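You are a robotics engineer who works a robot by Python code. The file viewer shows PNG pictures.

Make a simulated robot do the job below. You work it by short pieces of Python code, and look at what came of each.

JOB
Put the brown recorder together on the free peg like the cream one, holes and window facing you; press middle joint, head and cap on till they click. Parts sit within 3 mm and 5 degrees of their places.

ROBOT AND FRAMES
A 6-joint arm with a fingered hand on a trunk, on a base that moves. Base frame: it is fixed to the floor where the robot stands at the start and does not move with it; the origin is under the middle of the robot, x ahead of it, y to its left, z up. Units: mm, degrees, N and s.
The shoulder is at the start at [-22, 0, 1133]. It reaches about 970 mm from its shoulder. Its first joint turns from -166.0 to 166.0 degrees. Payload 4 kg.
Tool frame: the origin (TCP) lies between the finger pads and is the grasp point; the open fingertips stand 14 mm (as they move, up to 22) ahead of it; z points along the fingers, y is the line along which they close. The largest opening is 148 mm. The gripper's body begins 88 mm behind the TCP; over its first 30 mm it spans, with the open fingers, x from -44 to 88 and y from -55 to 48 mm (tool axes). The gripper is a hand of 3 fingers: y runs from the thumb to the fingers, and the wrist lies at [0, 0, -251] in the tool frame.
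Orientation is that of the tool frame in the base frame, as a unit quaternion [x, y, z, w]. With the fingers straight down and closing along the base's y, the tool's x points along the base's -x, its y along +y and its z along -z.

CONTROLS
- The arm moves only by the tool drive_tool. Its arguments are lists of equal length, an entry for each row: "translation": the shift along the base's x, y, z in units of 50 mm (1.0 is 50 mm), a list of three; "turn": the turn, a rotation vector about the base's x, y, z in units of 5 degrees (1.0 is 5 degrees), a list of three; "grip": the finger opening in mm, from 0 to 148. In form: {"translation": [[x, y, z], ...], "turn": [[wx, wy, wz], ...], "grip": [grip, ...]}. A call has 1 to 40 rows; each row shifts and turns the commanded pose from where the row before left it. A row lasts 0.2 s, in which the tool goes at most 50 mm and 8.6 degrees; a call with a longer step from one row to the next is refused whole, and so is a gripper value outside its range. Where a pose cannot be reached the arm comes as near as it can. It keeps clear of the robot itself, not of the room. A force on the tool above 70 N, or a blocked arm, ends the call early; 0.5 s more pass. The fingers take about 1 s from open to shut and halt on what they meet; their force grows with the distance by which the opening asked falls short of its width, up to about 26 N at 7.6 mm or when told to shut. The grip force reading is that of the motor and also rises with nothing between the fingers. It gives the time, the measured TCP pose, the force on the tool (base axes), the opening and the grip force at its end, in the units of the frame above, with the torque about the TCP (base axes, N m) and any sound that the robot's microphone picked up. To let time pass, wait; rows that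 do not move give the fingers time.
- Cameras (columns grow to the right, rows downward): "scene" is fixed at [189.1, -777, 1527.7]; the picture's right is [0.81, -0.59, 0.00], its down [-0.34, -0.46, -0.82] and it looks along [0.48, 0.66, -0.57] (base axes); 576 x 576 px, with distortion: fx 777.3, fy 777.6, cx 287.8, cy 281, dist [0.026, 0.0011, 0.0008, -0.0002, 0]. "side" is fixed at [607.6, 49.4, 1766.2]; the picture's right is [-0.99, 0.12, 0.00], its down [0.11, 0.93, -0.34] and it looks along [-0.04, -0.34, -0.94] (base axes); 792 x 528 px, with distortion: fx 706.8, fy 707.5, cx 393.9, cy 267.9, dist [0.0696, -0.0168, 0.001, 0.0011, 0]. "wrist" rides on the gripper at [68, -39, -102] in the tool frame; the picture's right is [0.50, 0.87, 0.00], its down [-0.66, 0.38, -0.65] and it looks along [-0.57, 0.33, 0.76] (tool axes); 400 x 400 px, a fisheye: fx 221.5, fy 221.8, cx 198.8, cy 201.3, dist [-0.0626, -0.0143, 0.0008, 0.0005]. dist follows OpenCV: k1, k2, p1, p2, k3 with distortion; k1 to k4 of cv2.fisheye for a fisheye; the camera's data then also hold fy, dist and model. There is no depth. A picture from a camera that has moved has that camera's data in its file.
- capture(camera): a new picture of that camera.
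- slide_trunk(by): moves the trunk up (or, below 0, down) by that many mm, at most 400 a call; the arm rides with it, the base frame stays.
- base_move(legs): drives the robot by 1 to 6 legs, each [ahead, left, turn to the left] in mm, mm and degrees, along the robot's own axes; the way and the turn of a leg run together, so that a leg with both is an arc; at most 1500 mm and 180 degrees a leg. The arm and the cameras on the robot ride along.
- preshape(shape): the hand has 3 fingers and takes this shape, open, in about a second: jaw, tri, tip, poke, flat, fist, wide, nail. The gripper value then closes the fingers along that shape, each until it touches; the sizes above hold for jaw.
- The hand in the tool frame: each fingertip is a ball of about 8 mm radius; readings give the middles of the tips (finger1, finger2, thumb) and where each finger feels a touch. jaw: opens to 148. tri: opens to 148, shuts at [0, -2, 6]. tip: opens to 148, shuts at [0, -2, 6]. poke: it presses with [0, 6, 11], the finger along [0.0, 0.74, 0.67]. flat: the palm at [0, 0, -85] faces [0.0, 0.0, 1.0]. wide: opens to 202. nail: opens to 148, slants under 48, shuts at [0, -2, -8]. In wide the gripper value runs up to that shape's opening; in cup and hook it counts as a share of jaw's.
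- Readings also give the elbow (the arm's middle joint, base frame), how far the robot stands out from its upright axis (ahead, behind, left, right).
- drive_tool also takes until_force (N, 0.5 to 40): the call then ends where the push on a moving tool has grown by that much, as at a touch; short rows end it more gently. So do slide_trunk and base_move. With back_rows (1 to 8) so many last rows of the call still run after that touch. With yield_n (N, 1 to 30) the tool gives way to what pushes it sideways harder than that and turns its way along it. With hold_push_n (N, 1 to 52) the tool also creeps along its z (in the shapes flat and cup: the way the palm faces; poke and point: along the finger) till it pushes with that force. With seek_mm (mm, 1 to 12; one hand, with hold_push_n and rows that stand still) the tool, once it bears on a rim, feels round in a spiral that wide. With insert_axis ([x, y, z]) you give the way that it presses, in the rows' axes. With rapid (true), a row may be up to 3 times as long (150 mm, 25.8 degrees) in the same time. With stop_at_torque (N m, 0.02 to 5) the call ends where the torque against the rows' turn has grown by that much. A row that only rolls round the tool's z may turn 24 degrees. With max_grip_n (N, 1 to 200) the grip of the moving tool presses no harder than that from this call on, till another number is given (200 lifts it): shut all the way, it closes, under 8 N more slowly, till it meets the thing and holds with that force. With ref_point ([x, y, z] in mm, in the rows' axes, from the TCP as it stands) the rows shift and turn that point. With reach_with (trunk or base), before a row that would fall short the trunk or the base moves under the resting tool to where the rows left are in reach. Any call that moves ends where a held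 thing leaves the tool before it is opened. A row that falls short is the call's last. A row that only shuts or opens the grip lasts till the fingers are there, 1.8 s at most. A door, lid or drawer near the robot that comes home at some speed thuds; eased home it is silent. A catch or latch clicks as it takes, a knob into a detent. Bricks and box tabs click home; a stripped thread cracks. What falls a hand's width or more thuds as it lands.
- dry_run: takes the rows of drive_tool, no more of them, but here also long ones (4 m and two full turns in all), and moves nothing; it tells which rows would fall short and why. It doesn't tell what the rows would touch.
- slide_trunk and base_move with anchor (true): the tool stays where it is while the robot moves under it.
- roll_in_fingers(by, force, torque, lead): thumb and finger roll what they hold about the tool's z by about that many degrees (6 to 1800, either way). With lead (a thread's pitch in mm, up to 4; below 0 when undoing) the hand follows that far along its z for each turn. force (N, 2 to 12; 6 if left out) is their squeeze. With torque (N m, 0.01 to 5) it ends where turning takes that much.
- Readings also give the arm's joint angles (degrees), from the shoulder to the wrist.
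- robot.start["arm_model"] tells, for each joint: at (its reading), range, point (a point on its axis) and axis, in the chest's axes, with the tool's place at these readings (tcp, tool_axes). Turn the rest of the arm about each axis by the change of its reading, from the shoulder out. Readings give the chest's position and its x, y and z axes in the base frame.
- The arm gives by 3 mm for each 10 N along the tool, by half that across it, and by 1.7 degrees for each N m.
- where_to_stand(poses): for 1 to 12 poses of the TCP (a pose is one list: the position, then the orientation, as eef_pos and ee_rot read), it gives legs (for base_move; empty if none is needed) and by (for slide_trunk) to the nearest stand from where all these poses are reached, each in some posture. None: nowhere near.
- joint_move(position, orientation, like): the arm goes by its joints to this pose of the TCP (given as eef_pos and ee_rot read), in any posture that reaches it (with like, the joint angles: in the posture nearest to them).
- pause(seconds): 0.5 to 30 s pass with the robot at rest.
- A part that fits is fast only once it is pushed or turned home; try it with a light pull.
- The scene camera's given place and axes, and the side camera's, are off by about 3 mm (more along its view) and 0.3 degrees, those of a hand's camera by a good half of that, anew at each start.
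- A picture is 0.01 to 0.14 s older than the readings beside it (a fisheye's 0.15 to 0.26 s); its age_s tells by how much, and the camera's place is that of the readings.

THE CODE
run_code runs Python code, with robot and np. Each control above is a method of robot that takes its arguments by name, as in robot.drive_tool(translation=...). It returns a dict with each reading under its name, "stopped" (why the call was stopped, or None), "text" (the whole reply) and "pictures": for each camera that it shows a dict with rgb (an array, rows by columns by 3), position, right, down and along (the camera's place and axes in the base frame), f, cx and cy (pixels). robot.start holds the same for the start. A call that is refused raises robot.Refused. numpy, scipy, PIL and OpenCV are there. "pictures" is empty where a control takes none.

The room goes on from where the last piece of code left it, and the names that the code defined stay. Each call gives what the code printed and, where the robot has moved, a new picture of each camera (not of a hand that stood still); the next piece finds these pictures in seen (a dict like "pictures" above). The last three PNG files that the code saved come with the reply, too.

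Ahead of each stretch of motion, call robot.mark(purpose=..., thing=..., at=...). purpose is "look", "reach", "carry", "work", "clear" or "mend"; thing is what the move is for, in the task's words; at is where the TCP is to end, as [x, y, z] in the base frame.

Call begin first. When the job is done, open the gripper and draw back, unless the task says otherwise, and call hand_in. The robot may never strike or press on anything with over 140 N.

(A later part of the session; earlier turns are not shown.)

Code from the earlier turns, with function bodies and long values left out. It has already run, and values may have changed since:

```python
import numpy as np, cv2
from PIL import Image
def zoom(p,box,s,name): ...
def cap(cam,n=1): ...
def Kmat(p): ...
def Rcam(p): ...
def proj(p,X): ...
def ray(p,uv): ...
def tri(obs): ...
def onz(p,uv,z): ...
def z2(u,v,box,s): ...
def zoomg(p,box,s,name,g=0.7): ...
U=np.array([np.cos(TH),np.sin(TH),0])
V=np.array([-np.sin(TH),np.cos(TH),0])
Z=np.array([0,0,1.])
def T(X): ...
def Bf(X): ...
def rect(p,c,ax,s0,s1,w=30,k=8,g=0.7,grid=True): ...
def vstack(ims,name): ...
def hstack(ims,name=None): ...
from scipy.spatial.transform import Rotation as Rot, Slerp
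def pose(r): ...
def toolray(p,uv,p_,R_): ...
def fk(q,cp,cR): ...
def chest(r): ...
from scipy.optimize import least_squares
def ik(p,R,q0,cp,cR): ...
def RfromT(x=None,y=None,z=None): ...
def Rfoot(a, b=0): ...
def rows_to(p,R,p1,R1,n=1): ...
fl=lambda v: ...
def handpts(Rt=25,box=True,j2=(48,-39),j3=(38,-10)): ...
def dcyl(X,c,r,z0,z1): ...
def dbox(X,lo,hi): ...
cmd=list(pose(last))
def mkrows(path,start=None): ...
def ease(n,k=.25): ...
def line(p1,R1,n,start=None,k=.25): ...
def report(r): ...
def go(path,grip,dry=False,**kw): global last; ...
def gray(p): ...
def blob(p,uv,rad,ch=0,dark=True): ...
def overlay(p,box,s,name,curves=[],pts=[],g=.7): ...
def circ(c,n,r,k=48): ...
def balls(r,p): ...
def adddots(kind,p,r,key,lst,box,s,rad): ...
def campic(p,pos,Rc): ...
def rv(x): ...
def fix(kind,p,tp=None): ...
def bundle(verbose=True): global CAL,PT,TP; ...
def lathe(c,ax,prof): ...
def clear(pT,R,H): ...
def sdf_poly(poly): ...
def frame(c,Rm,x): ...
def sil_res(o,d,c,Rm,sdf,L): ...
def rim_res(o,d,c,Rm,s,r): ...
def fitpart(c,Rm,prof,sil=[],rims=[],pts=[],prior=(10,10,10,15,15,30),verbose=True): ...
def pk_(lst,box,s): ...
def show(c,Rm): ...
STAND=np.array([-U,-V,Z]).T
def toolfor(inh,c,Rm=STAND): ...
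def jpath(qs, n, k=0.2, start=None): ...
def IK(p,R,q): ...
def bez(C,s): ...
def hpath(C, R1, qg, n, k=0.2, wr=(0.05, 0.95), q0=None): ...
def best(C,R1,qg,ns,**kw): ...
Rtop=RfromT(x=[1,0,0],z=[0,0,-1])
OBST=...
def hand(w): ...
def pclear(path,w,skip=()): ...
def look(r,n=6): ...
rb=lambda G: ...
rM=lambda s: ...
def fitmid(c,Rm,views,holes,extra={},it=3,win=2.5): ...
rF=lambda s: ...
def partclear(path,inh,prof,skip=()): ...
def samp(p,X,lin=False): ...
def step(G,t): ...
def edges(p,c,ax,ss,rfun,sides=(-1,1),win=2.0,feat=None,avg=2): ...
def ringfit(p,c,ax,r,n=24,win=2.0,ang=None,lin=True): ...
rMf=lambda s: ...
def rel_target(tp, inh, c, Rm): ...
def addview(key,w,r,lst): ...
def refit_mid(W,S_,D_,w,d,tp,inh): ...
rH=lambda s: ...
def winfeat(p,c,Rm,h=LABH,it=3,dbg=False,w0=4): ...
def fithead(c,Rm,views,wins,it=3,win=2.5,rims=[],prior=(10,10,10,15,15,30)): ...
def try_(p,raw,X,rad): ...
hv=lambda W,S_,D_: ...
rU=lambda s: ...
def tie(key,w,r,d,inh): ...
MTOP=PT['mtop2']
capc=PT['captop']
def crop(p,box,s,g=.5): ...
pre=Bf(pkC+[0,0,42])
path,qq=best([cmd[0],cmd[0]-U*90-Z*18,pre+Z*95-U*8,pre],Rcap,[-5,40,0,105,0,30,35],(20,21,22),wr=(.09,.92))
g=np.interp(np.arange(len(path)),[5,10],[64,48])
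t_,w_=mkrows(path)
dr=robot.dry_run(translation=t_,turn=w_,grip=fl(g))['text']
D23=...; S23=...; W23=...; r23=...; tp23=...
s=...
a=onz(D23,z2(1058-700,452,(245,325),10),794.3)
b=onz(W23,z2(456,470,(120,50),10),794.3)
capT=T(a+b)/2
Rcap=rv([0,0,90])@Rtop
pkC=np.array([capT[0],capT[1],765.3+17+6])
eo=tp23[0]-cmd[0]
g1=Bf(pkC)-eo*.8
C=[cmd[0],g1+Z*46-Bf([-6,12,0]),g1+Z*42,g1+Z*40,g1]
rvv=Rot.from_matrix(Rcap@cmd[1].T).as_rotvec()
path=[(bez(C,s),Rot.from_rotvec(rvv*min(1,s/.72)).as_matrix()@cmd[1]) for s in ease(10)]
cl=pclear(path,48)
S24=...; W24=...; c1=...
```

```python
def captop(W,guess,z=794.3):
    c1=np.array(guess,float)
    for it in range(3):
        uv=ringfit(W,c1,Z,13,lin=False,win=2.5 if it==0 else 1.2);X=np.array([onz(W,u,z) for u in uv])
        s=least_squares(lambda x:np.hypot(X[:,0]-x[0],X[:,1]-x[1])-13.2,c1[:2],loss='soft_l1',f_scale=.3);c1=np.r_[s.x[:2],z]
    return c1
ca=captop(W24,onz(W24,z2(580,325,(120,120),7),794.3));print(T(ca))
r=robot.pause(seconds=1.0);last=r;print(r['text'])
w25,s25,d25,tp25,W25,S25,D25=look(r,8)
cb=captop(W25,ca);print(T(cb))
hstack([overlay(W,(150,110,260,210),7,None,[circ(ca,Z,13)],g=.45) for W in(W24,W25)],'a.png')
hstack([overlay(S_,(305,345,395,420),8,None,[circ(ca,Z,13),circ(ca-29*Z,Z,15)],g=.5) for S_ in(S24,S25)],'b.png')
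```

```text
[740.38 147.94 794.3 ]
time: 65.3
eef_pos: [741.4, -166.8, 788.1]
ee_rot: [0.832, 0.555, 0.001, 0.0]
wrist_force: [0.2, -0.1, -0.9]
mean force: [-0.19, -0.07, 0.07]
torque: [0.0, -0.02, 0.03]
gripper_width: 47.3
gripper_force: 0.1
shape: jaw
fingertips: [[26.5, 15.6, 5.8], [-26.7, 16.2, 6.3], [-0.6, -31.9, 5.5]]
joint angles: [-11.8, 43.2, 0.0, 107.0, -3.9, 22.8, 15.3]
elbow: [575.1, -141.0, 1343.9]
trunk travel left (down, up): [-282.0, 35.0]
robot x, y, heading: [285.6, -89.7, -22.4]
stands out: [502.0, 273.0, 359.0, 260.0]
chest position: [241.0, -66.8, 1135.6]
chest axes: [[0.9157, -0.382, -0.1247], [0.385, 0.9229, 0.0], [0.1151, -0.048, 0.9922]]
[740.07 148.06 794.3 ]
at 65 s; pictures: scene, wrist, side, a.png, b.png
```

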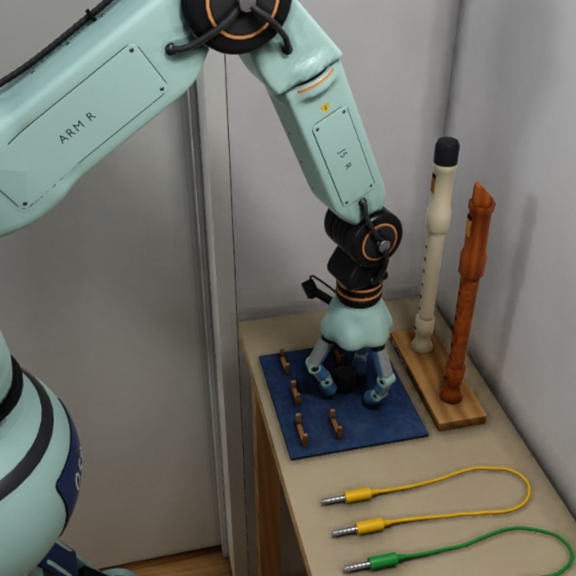

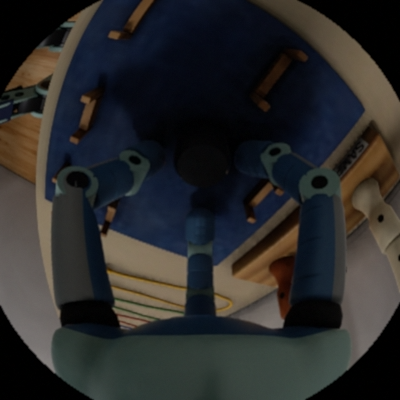

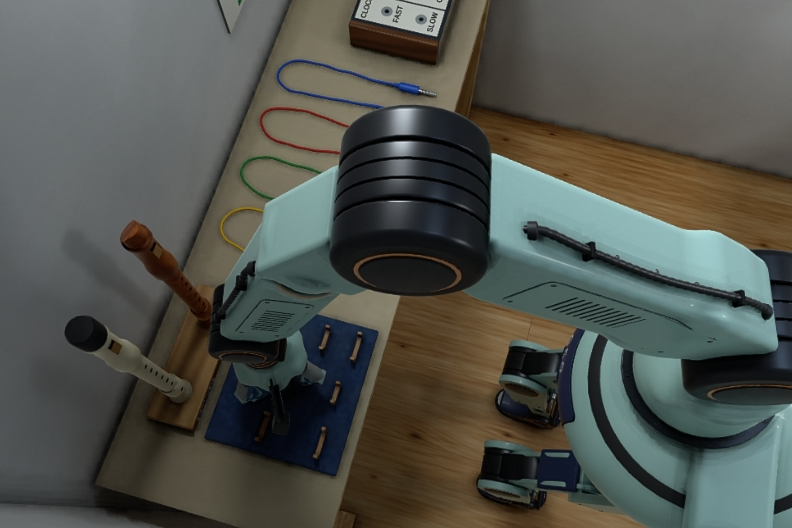

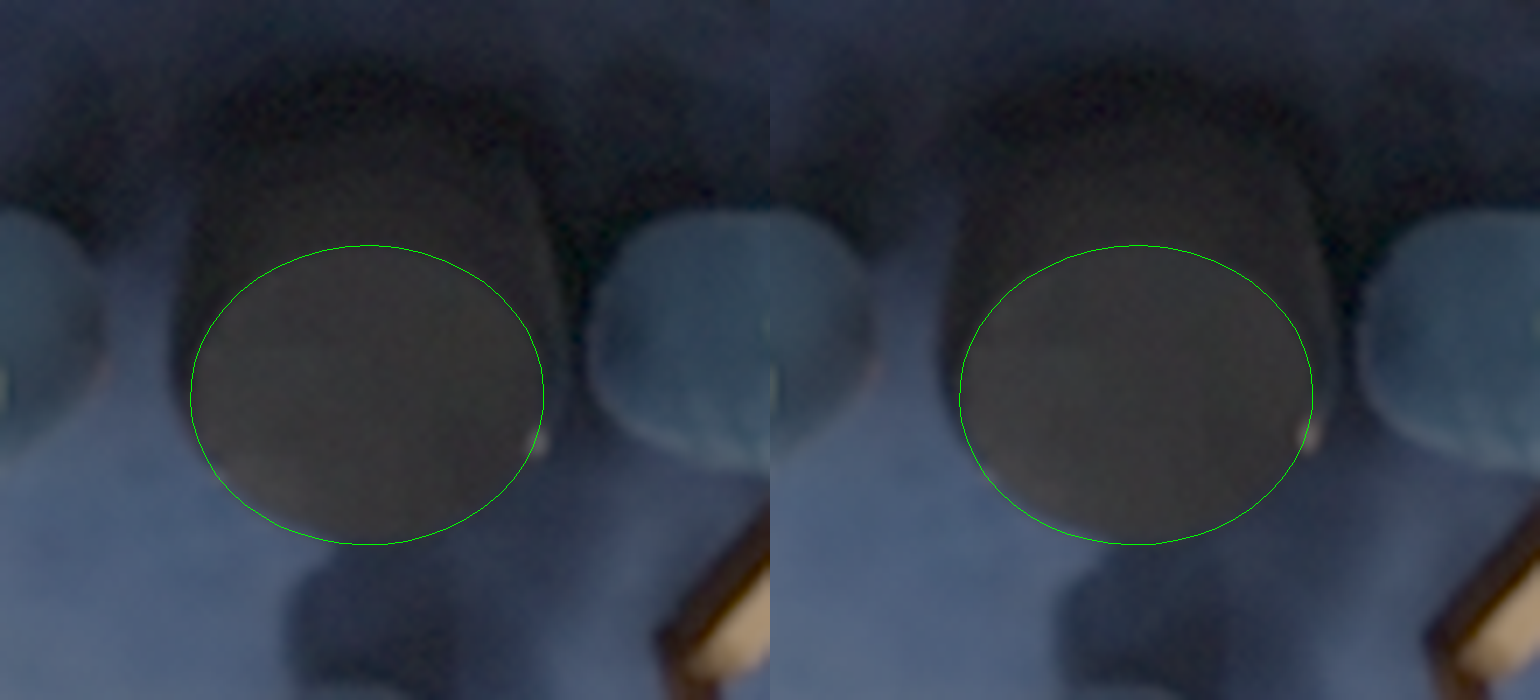

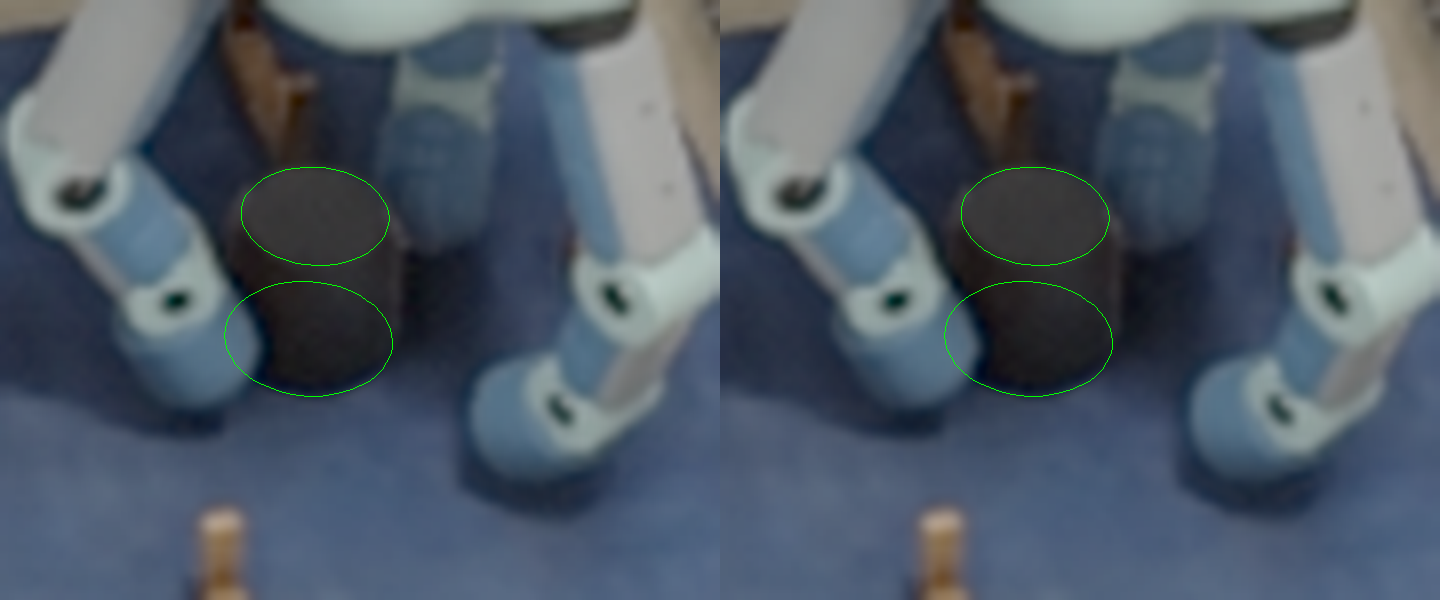

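```python
capT=T(cb);OBST['cap']=lambda X:dcyl(X,capT[:2],15,750,794.5)
d=np.r_[cb[:2]-tp25[0][:2],0]-Bf([0,.5,0]);print(T(d))
path=[(cmd[0]+d*s,rv([0,0,a])@cmd[1]) for s,a in((.3,0),(.7,-5),(.93,-11),(1,-14))]
true=[(p+(tp25[0]-cmd[0]),R) for p,R in path];print(pclear(true,48))
robot.mark(purpose='mend',thing='cap',at=fl(true[-1][0]))
r=go(path,48)
w26,s26,d26,tp26,W26,S26,D26=look(r,4)
cc=captop(W26,cb);print('cap in tool',tp26[1].T@(cc-tp26[0]))
overlay(W26,(120,130,280,270),6,'a.png',[circ(cc,Z,13)],g=.45)
if np.linalg.norm((cc-tp26[0])[:2])<2.5:
    robot.mark(purpose='reach',thing='cap',at=fl(tp26[0]))
    r=go([path[-1]]*3,0,max_grip_n=16)
    w27,s27,d27,tp27,W27,S27,D27=look(r,6);r27=r
    overlay(W27,(140,150,260,260),8,'b.png',[circ(cc,Z,13),circ(cc-29*Z,Z,15)],g=.45)
    overlay(S27,(305,345,395,420),10,'c.png',[circ(cc,Z,13),circ(cc-29*Z,Z,15)],g=.5)
```

```text
[-8.27 15.32  0.  ]
{'cap': (4.3, 0), 'table': (9.1, 0), 'stand': (62.3, 3), 'cream': (55.5, 0), 'own': (54.5, 0), 'wall': (129.1, 0), 'lwall': (116.0, 3), 'rests': (8.4, 1)}
t 66.5 stop: None | T pos [740.4 146.8 789.6] err [-0.08  0.38  2.34] rot err [-0.07 -0.09  0.09] F [-0.08  0.18  0.6 ] M [-0.01 -0.01  0.  ] w 47.3 0.2
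{'fingertips': [[26.5, 15.6, 5.8], [-26.7, 16.2, 6.3], [-0.6, -31.9, 5.5]], 'joint angles': [-13.8, 42.9, 0.0, 108.0, -4.9, 22.3, 32.2], "joints allow a turn about the tool's z of": [140.0, -200.0]}
cap in tool [-0.34 -0.3  -4.7 ]
t 68.4 stop: None | T pos [740.68 146.91 789.4 ] err [0.19 0.5  2.14] rot err [-0.07 -0.09  0.09] F [-0.91 -0.16  0.6 ] M [-0.01  0.03  0.02] w 26.6 11.2
{'mean force': [0.09, 0.03, 0.05], 'fingertips': [[16.1, 10.3, 5.9], [-18.7, 11.2, 5.0], [-0.3, -19.7, 5.6]], 'touch': [[13.4, 7.2, 6.0], [-14.2, 9.4, 5.5], [-0.2, -13.9, 5.5]], 'joint angles': [-13.8, 42.9, 0.0, 107.9, -4.8, 22.3, 32.1], "joints allow a turn about the tool's z of": [140.0, -200.0]}
at 68 s; pictures: scene, wrist, side, a.png, b.png, c.png
```

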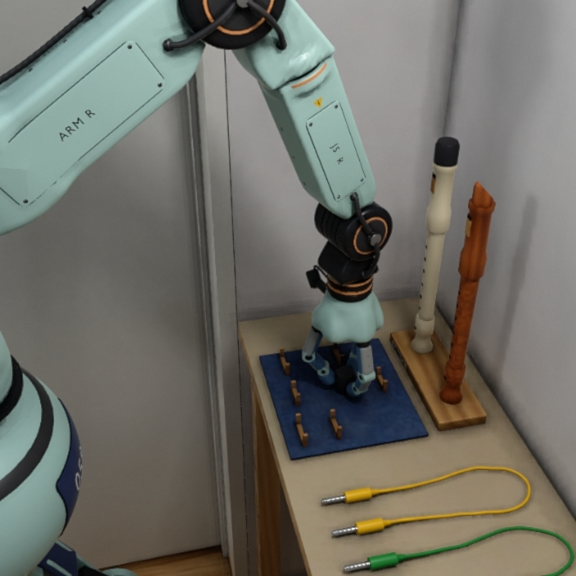

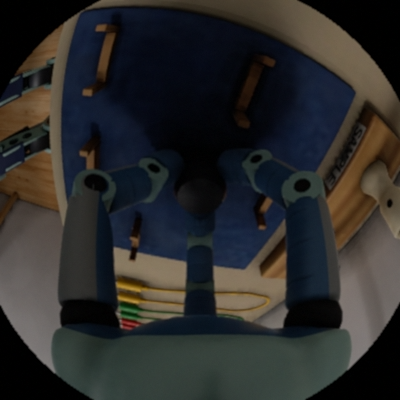

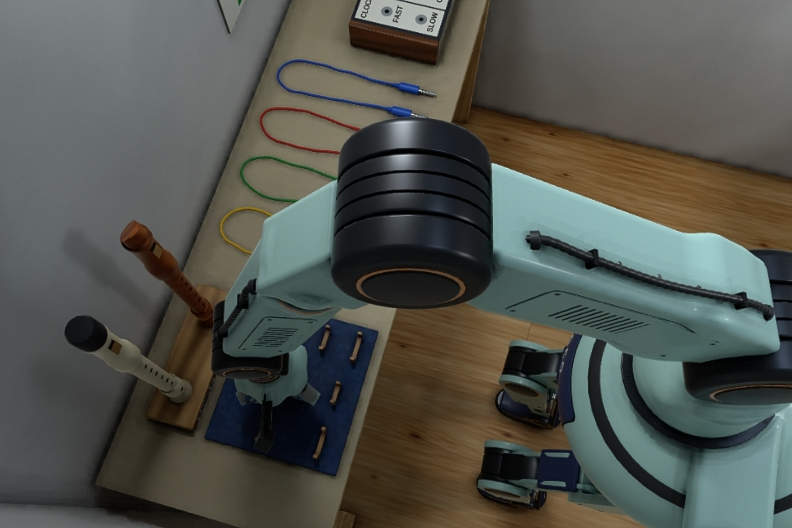

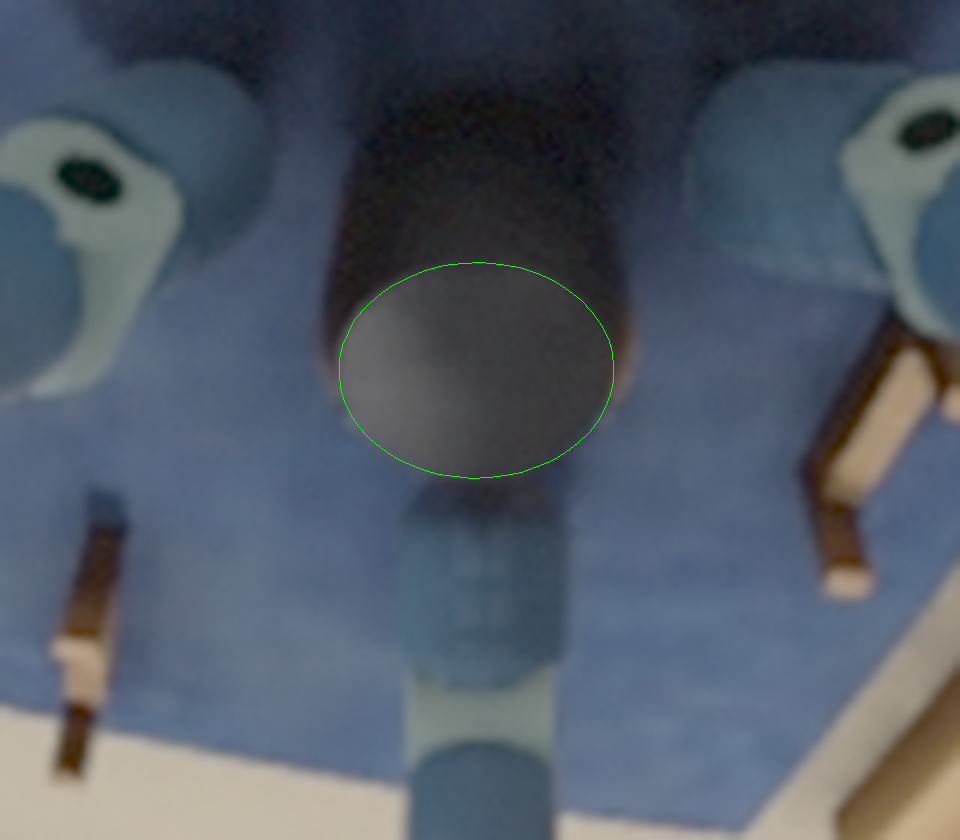

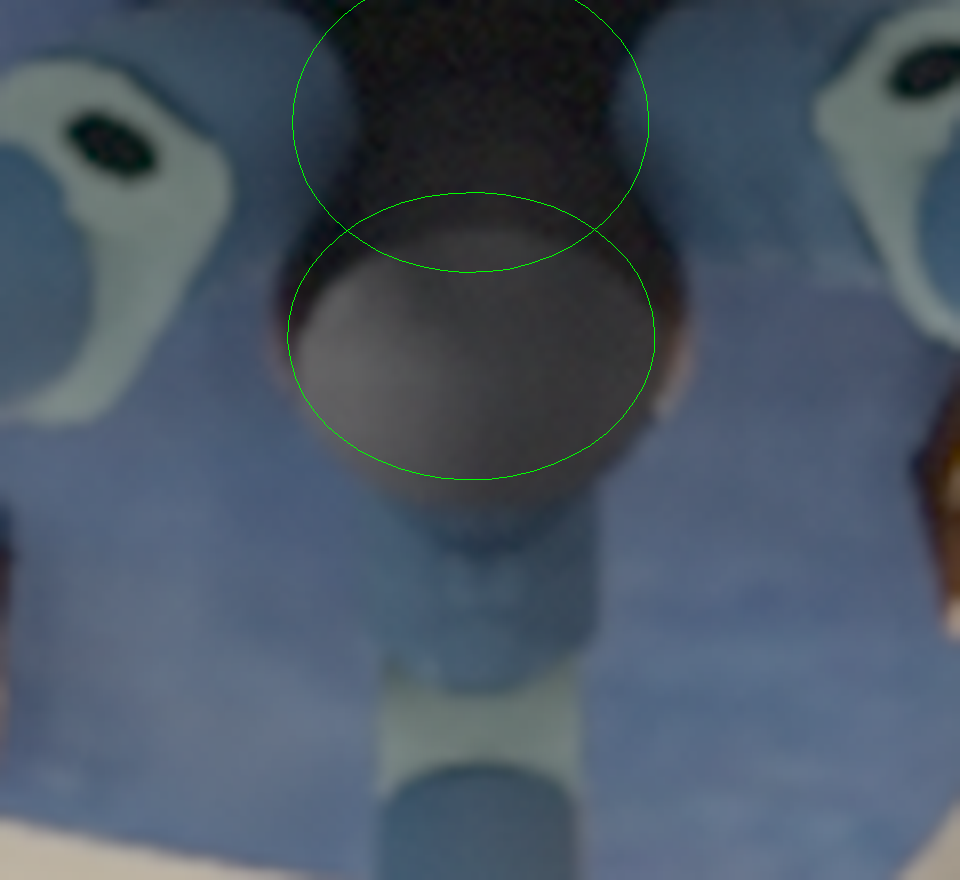

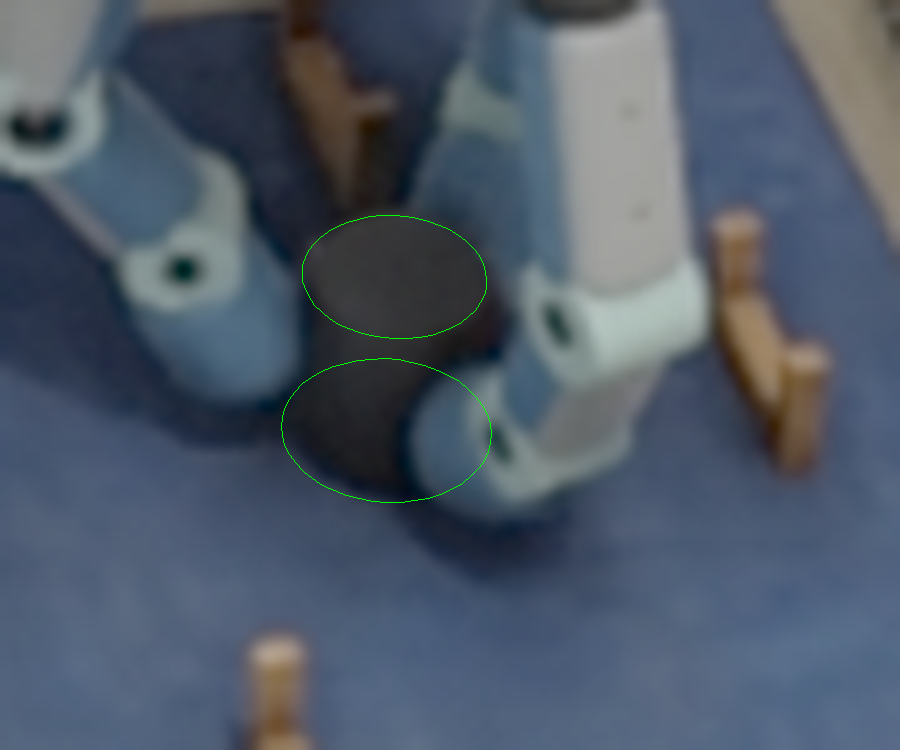

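```python
cH0=np.r_[MTOP[:2],985.3]
cH,RH=fithead(cH0,STAND,[(S27,[6,12,18,24,42,50,96],(-1,1),.4),(D27,[10,20,45,60,96],(-1,1),.5)],[(D27,.5),(S27,.8)],it=2,win=2);show(cH,RH)
BEAK=cH+RH[:,2]*99;print(T(BEAK))
inC=(np.array([-1.2,.7,23.5]),np.diag([1.,-1,-1]))
CAPP=[(0,0),(0,15),(25,15),(29,13),(29,0)]
RS=rv([0,0,90])@Rtop;pS=BEAK-RS@inC[0];pH=pS+Z*(25+11);print(T(pH))
del OBST['cap']
C=[cmd[0],cmd[0]+Z*260,np.r_[Bf([765,105,0])[:2],1215],pH+Z*45-U*25,pH];rvv=Rot.from_matrix(RS@cmd[1].T).as_rotvec()
ss=np.linspace(0,1,200);cl=np.r_[0,np.cumsum(np.linalg.norm(np.diff([bez(C,s) for s in ss],axis=0),axis=1))];print(cl[-1]);cl/=cl[-1]
path=[(bez(C,np.interp(e,cl,ss)),Rot.from_rotvec(rvv*e).as_matrix()@cmd[1]) for e in ease(18)]
c1=pclear(path,27,skip=('wall',));c2=partclear(path,inC,CAPP);print(c1,c2,np.array([T(p) for p,R in path[8:]]))
t_,w_=mkrows(path);dr=robot.dry_run(translation=t_,turn=w_,grip=[0.]*len(t_))['text'];print(dr,max(np.linalg.norm(t_,axis=1))*50)
if dr.startswith('every') and min(v[0] for k,v in list(c1.items())+list(c2.items()) if k!='table')>8:
    robot.mark(purpose='carry',thing='cap',at=fl(pS))
    r=go(path,0)
    w28,s28,d28,tp28,W28,S28,D28=look(r,8);r28=r
    vstack([rect(p,np.r_[BEAK[:2],0],Z,1020,1180,k=8,w=25,g=.6) for p in(W28,S28,D28)],'a.png')
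    zoomg(w28,(100,60,300,260),6,'b.png',g=.6)
```

```text
[-6.06  6.71] [56.39 76.66]
[-6.09  4.71] [56.73 77.58]
[ 0.1 -0.8 -0.2 -0.4 -0.4  0.1  0.1  0.7 -0.1  0.7  0.   0.2 -0.9 -0.6]
[-0.  -0.1  0.4  0.3  0.6  0.5  0.3  0.3 -0.1 -0.7]
[-0.6  0.1]
[-0.6  0.1]
[0.5 0.1]
[0.4 0.7]
sd [0.27 0.24 0.58 0.28 0.29 1.72]
origin [875.53  83.27 984.31] axis [0.   0.01 1.  ] hole dir [-1.   -0.08  0.  ]
[ 875.84   84.34 1083.3 ]
[ 875.14   85.54 1142.8 ]
475.14858210535675
{'table': (15.8, 0), 'stand': (69.0, 0), 'cream': (56.6, 3), 'own': (20.1, 17), 'lwall': (117.3, 0), 'rests': (12.5, 0)} {'table': (6.3, 0), 'stand': (85.3, 0), 'cream': (78.2, 17), 'own': (10.3, 17), 'wall': (54.2, 17), 'lwall': (200.1, 0), 'rests': (26.4, 0)} [[ 753.61  132.61 1023.72]
 [ 759.2   128.16 1055.66]
 [ 766.73  122.84 1087.06]
 [ 777.09  116.44 1117.42]
 [ 791.98  108.65 1145.44]
 [ 814.59   99.18 1166.69]
 [ 841.9    90.78 1170.  ]
 [ 860.98   86.87 1159.93]
 [ 871.06   85.7  1149.16]
 [ 875.14   85.54 1142.8 ]]
every row is in reach
fingertips at the last pose, as now bent (base frame): [[856.0, -247.0, 1138.0], [843.0, -281.0, 1139.0], [822.0, -251.0, 1139.0]] 32.73562452796832
t 72.5 stop: None | T pos [ 874.88   85.22 1143.5 ] err [-0.26 -0.32  0.7 ] rot err [-0.29  0.19  0.11] F [-0.19  0.46  0.8 ] M [-0.03 -0.01 -0.01] w 27.2 11.1
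{'fingertips': [[17.0, 10.6, 5.1], [-19.6, 9.3, 4.8], [-0.3, -19.7, 5.6]], 'touch': [[12.8, 6.2, 5.0], [-14.2, 7.5, 5.1], [-0.6, -14.5, 5.0]], 'joint angles': [-5.6, 29.1, 0.0, 63.1, -0.9, 80.8, 5.6], "joints allow a turn about the tool's z of": [160.0, -170.0]}
at 72 s; pictures: scene, wrist, side, a.png, b.png
```

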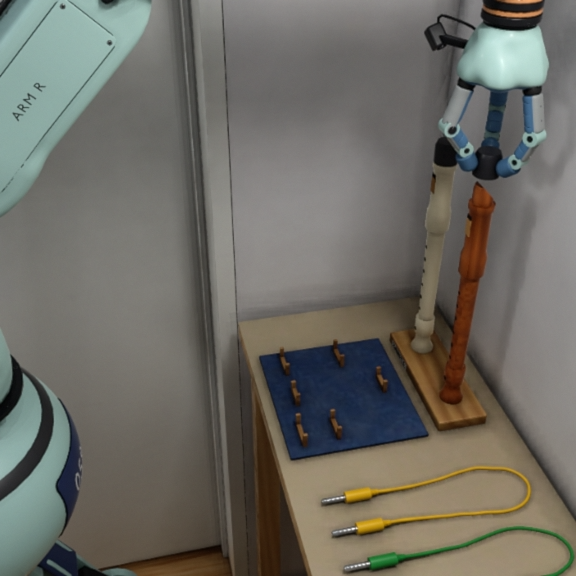

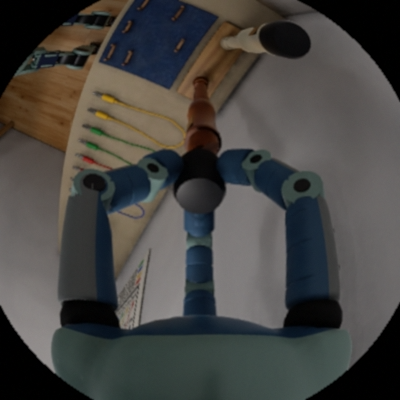

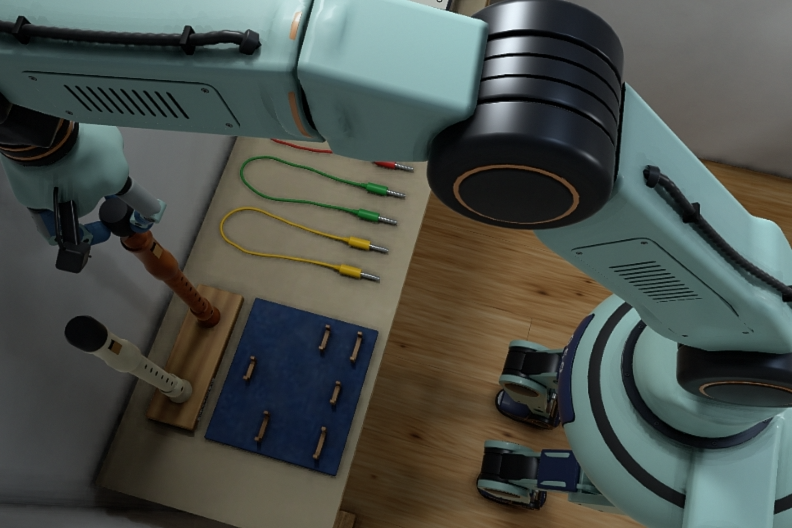

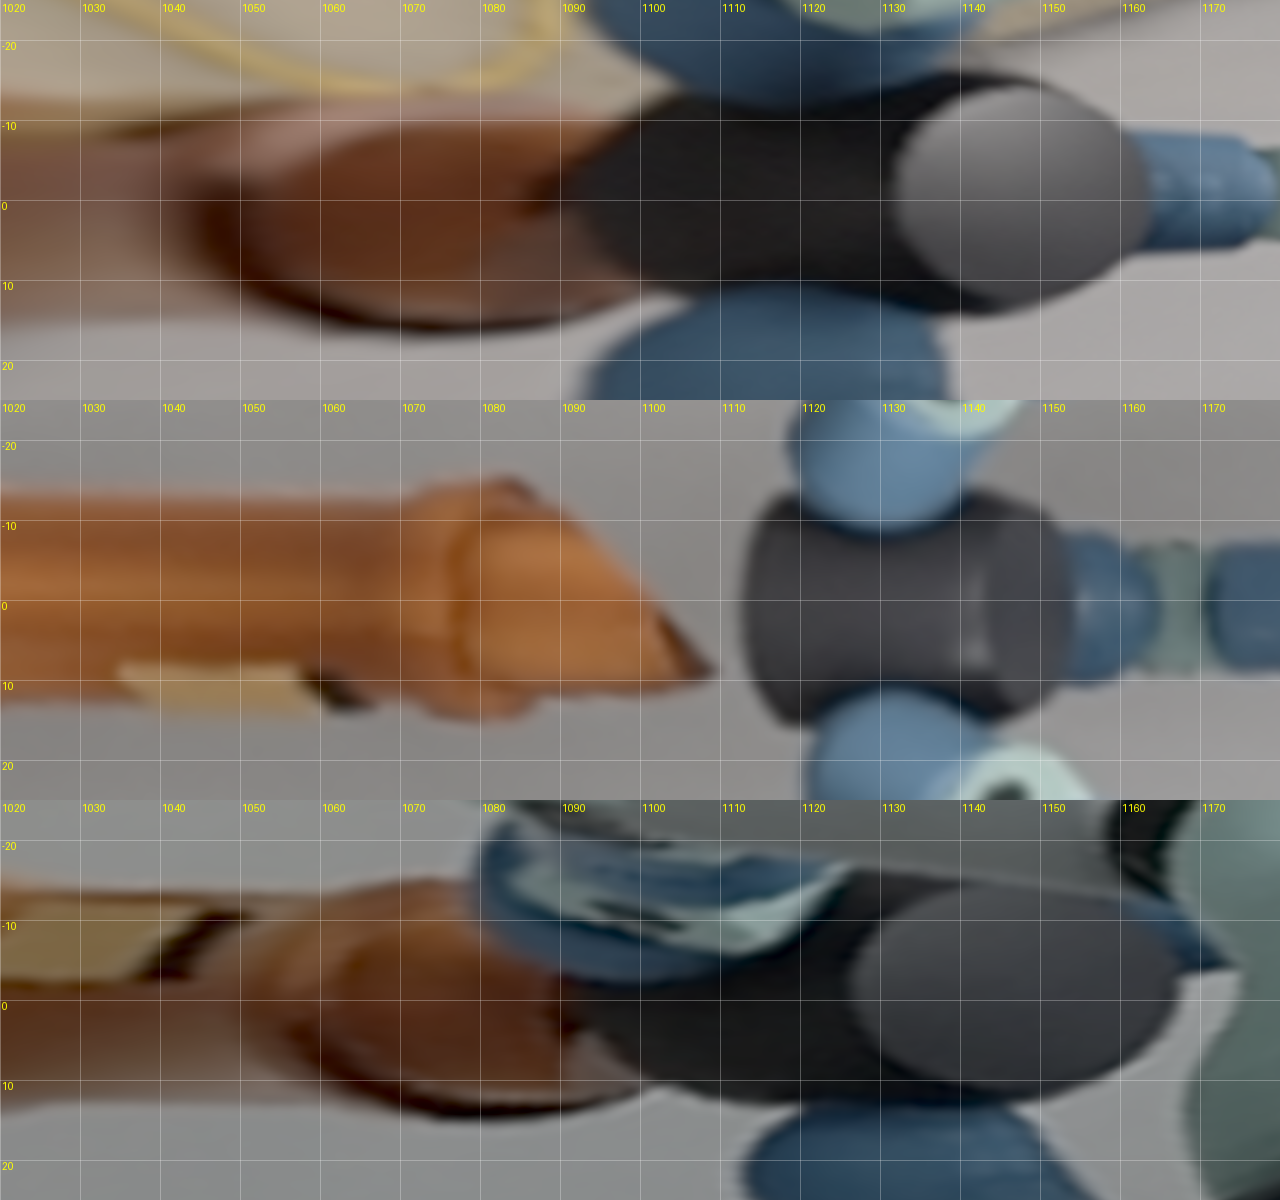

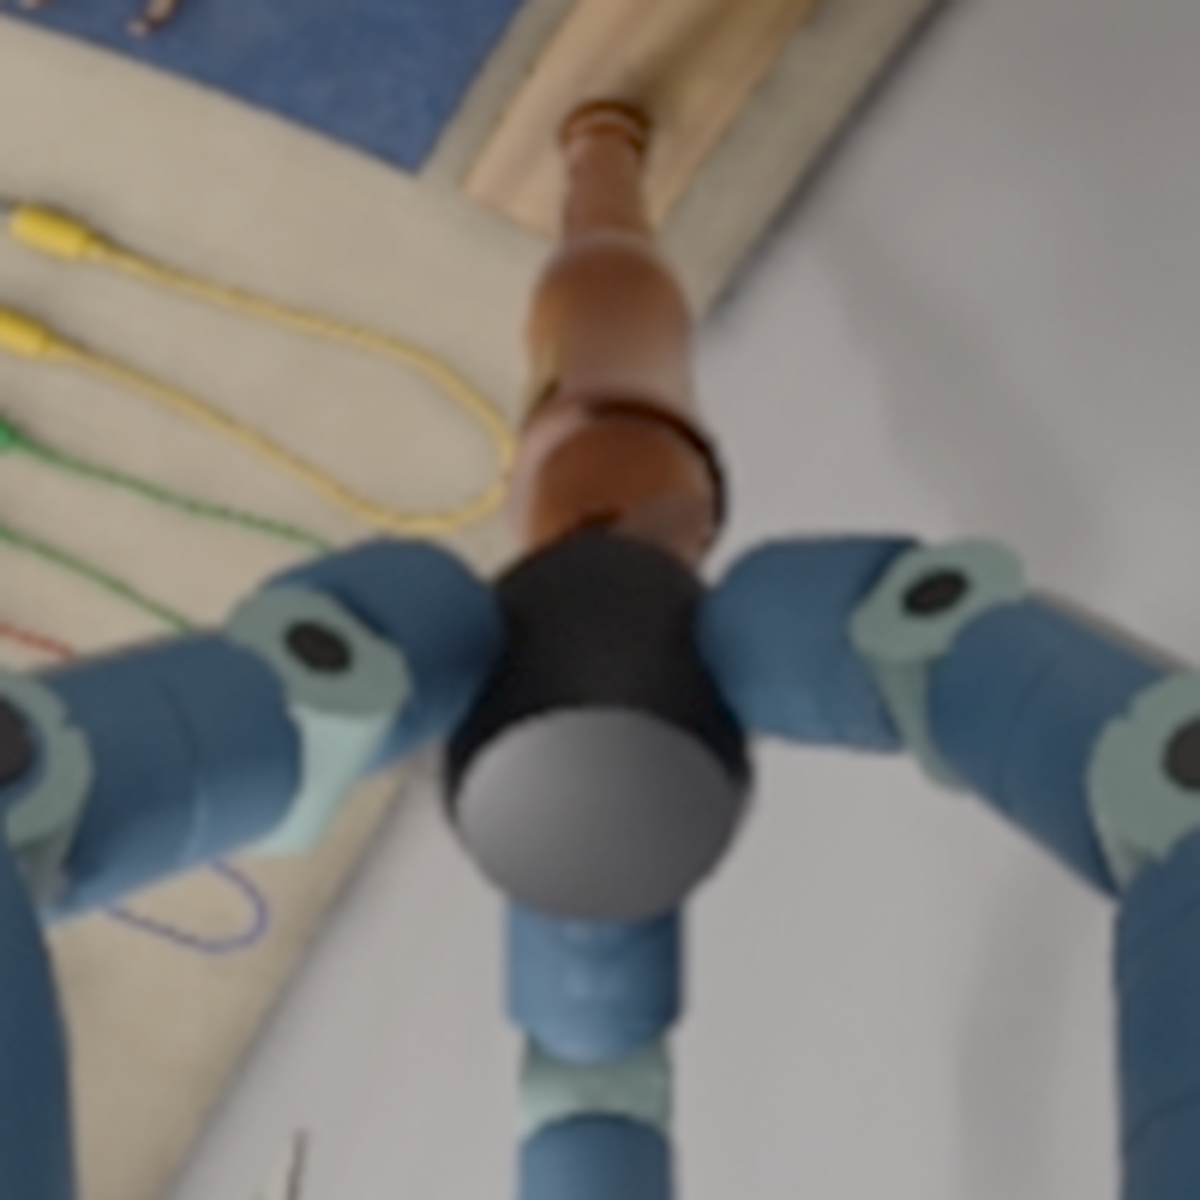

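```python
CAPP=[(0,0),(0,14.9),(24.5,14.9),(29,13.2),(29,0)];rC=lambda s:14.9
def fitcap(W,S_,D_,c,Rm):
    for it in range(3):
        ax=Rm[:,2];top=c+ax*29
        sil=[(W,[e[3] for e in edges(W,c,ax,[20,23],rC,win=2,avg=1)],.3),(S_,[e[3] for e in edges(S_,c,ax,[1.5,23.5],rC,win=2,avg=.5)],.5),(D_,[e[3] for e in edges(D_,c,ax,[1],rC,sides=(-1,),win=2,avg=.5)],.6)]
        rims=[(W,ringfit(W,top,ax,13.2,ang=np.arange(-60,61,15),win=2,lin=False),29,13.2,.4),(W,ringfit(W,c,ax,14.9,ang=[-40,-25,20,35],win=2),0,14.9,.5),(S_,ringfit(S_,c,ax,14.9,ang=np.arange(-75,76,15),win=2.5),0,14.9,.8),(D_,ringfit(D_,top,ax,13.2,ang=np.arange(-60,61,20),win=2,lin=False),29,13.2,.6)]
        c,Rm=fitpart(c,Rm,CAPP,sil=sil,rims=rims,verbose=it==2,prior=(5,5,5,4,4,1))
    return c,Rm
cC,RC=fitcap(W28,S28,D28,BEAK+Bf([-2,-.6,35.5]),STAND);show(cC,RC)
for nm,p,ss in(('W',W28,[14,20,95,97]),('S',S28,[14,20,45,95,97]),('D',D28,[14,20,45,95,97])):
    E=edges(p,cH,RH[:,2],ss,rH,win=2.5,avg=1);print(nm,np.array([e[2] for e in E[0::2]]),np.array([e[2] for e in E[1::2]]))
cvs=lathe(cC,RC[:,2],[(0,14.9),(24.5,14.9),(29,13.2)])+lathe(cH,RH[:,2],[(99,15.7)])
hstack([overlay(W28,(160,110,240,230),6,None,cvs,g=.5),overlay(S28,(460,135,515,215),9,None,cvs,g=.5),overlay(D28,(90,185,160,260),8,None,cvs,g=.5)],'a.png')
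```

```text
[3.4 0.8 4.1 1.2]
[ 0.5  0.1  2.  -0.2]
[0.1]
[-0.4 -0.1  0.3  0.1  0.7  0.4  0.8  1.   1.1]
[0.2 0.3 0.7 0.9]
[-0.5 -0.8 -0.5 -0.4 -0.4  0.2  0.1  0.  -0.1 -0.3 -0.6]
[ 0.5 -0.7 -0.8 -1.1 -1.1 -1.2 -0.9]
sd [0.38 0.31 0.28 0.65 0.84 1.  ]
origin [ 874.51   84.53 1120.08] axis [ 0.02 -0.05  1.  ] hole dir [-1.   -0.    0.02]
W [1.82 1.82 1.87 1.91] [-1.82 -1.87 -1.51 -1.9 ]
S [ 0.11 -0.01  0.   -0.24 -0.25] [-0.4   0.03 -0.09 -0.55 -0.21]
D [ 0.2   0.25  0.39 -0.1  -0.05] [ 0.05  0.15  0.25 -0.46  2.31]
at 72 s; pictures: a.png
```

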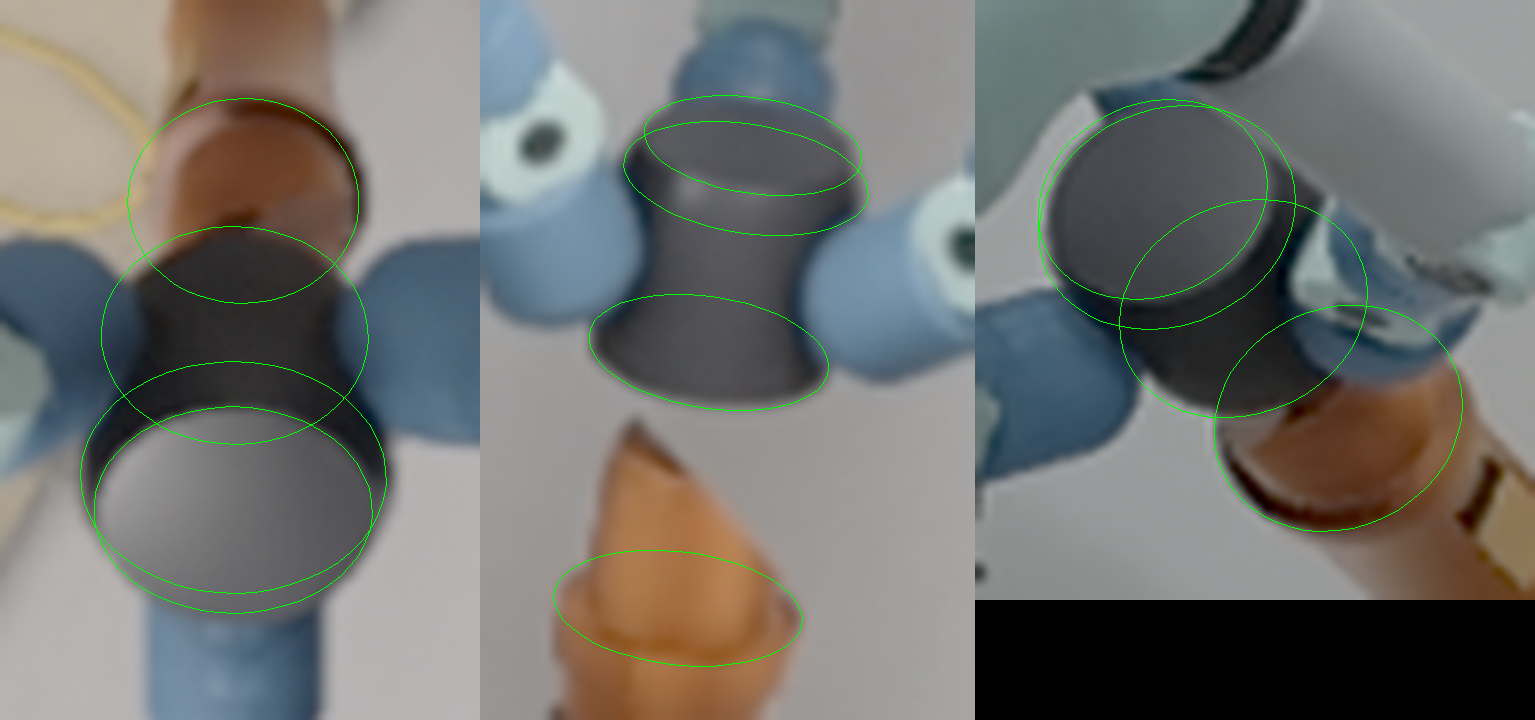

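```python
import inspect
print(T(cmd[0]), cmd[1])
print(BEAK, cC, RC)
print(U,V,Z)
```

```text
[ 875.14   85.54 1142.8 ] [[ 0.39  0.92  0.  ]
 [ 0.92 -0.39  0.  ]
 [ 0.    0.   -1.  ]]
[ 840.55 -260.19 1083.3 ] [ 839.39 -259.49 1120.08] [[-0.92 -0.39  0.  ]
 [ 0.39 -0.92 -0.05]
 [ 0.02 -0.05  1.  ]]
[ 0.92 -0.39  0.  ] [0.39 0.92 0.  ] [0. 0. 1.]
at 72 s; pictures: none, as the robot has not moved
```

```python
w,s,d,tp,W,S,D=look(last,8)
print(T(tp[0]))
vstack([rect(p,np.r_[BEAK[:2],0],Z,1040,1170,k=8,w=25,g=.6) for p in(W,S,D)],'a.png')
Image.fromarray(W['rgb'].astype(np.uint8)).resize((1000,1000),Image.BICUBIC).save('b.png')
for p in (W,S,D):
    dd=BEAK-p['position'];n=np.cross(Z,dd);n/=np.linalg.norm(n);print('n (u,v):',n@U,n@V,'view',T(p['position']))
```

```text
[ 874.88   85.22 1143.5 ]
n (u,v): 0.8599977768256151 0.5102977795905049 view [ 835.23  152.78 1245.99]
n (u,v): -0.8756626499012775 0.4829233102345264 view [ 476.04 -640.6  1524.99]
n (u,v): 0.5045996272942954 0.8633534711428792 view [ 541.76  279.6  1764.92]
at 72 s; pictures: a.png, b.png
```

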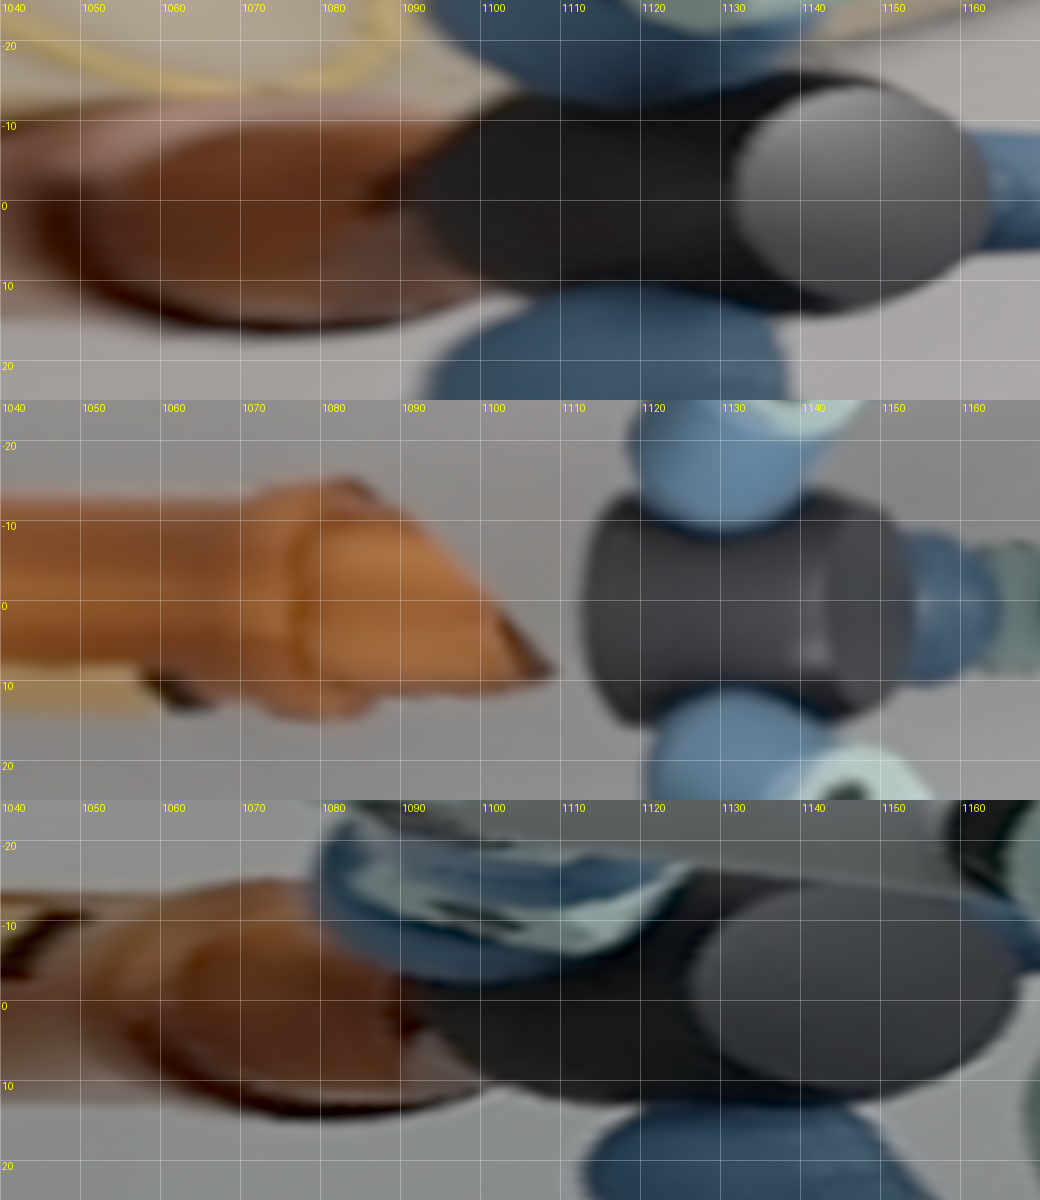

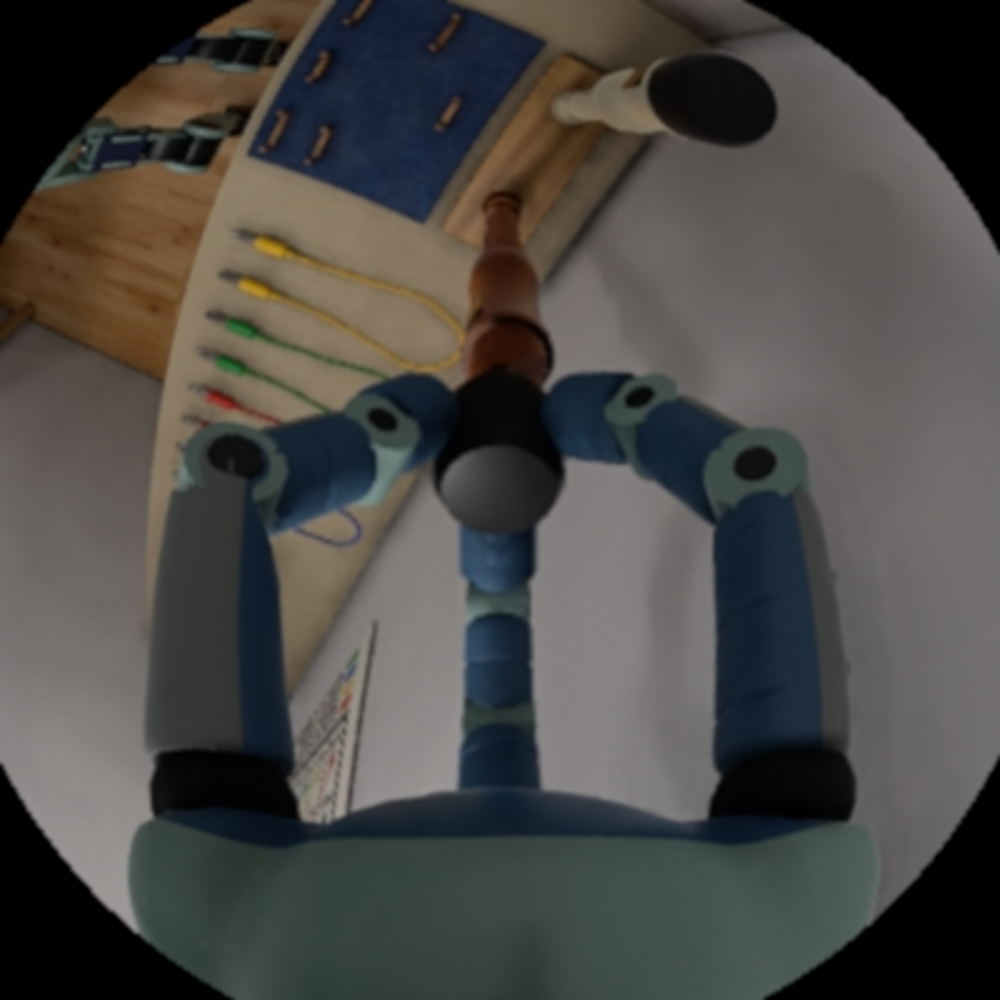

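```python
a0=Z+0.02*U-0.04*V; a0/=np.linalg.norm(a0)
a1=Z+0.006*V; a1/=np.linalg.norm(a1)
wv=np.cross(a0,a1); dR=Rot.from_rotvec(wv).as_matrix(); print(np.degrees(wv))
cb=cmd[0]+(-0.2*U-1.0*V-23.5*Z)   # cap's bottom centre relative to the commanded TCP
cb1=cb+1.8*U+0.8*V-8.5*Z
p1=cb1+dR@(cmd[0]-cb); R1=dR@cmd[1]
print(T(cmd[0]),T(p1))
robot.mark(purpose='carry',thing='cap',at=fl(p1-27.5*Z))
r=go(line(p1,R1,3),0)
w,s,d,tp,W,S,D=look(r,8)
vstack([rect(p,np.r_[BEAK[:2],0],Z,1040,1170,k=8,w=25,g=.6) for p in(W,S,D)],'a.png')
```

```text
[-2.87 -0.04  0.01]
[ 875.14   85.54 1142.8 ] [ 876.48   87.42 1134.23]
t 73.4 stop: None | T pos [ 875.51   86.57 1135.1 ] err [-0.96 -0.85  0.87] rot err [ 0.15 -0.09  0.17] F [-0.72  0.68 -0.1 ] M [ 0.02  0.01 -0.01] w 27.2 11.3
{'fingertips': [[17.0, 10.6, 5.1], [-19.6, 9.3, 4.8], [-0.3, -19.7, 5.6]], 'touch': [[13.1, 7.2, 4.5], [-14.0, 8.7, 4.9], [0.0, -14.9, 4.9]], 'joint angles': [-6.8, 28.8, 0.0, 64.9, -3.5, 78.4, 7.3], "joints allow a turn about the tool's z of": [160.0, -180.0]}
at 73 s; pictures: scene, wrist, side, a.png
```

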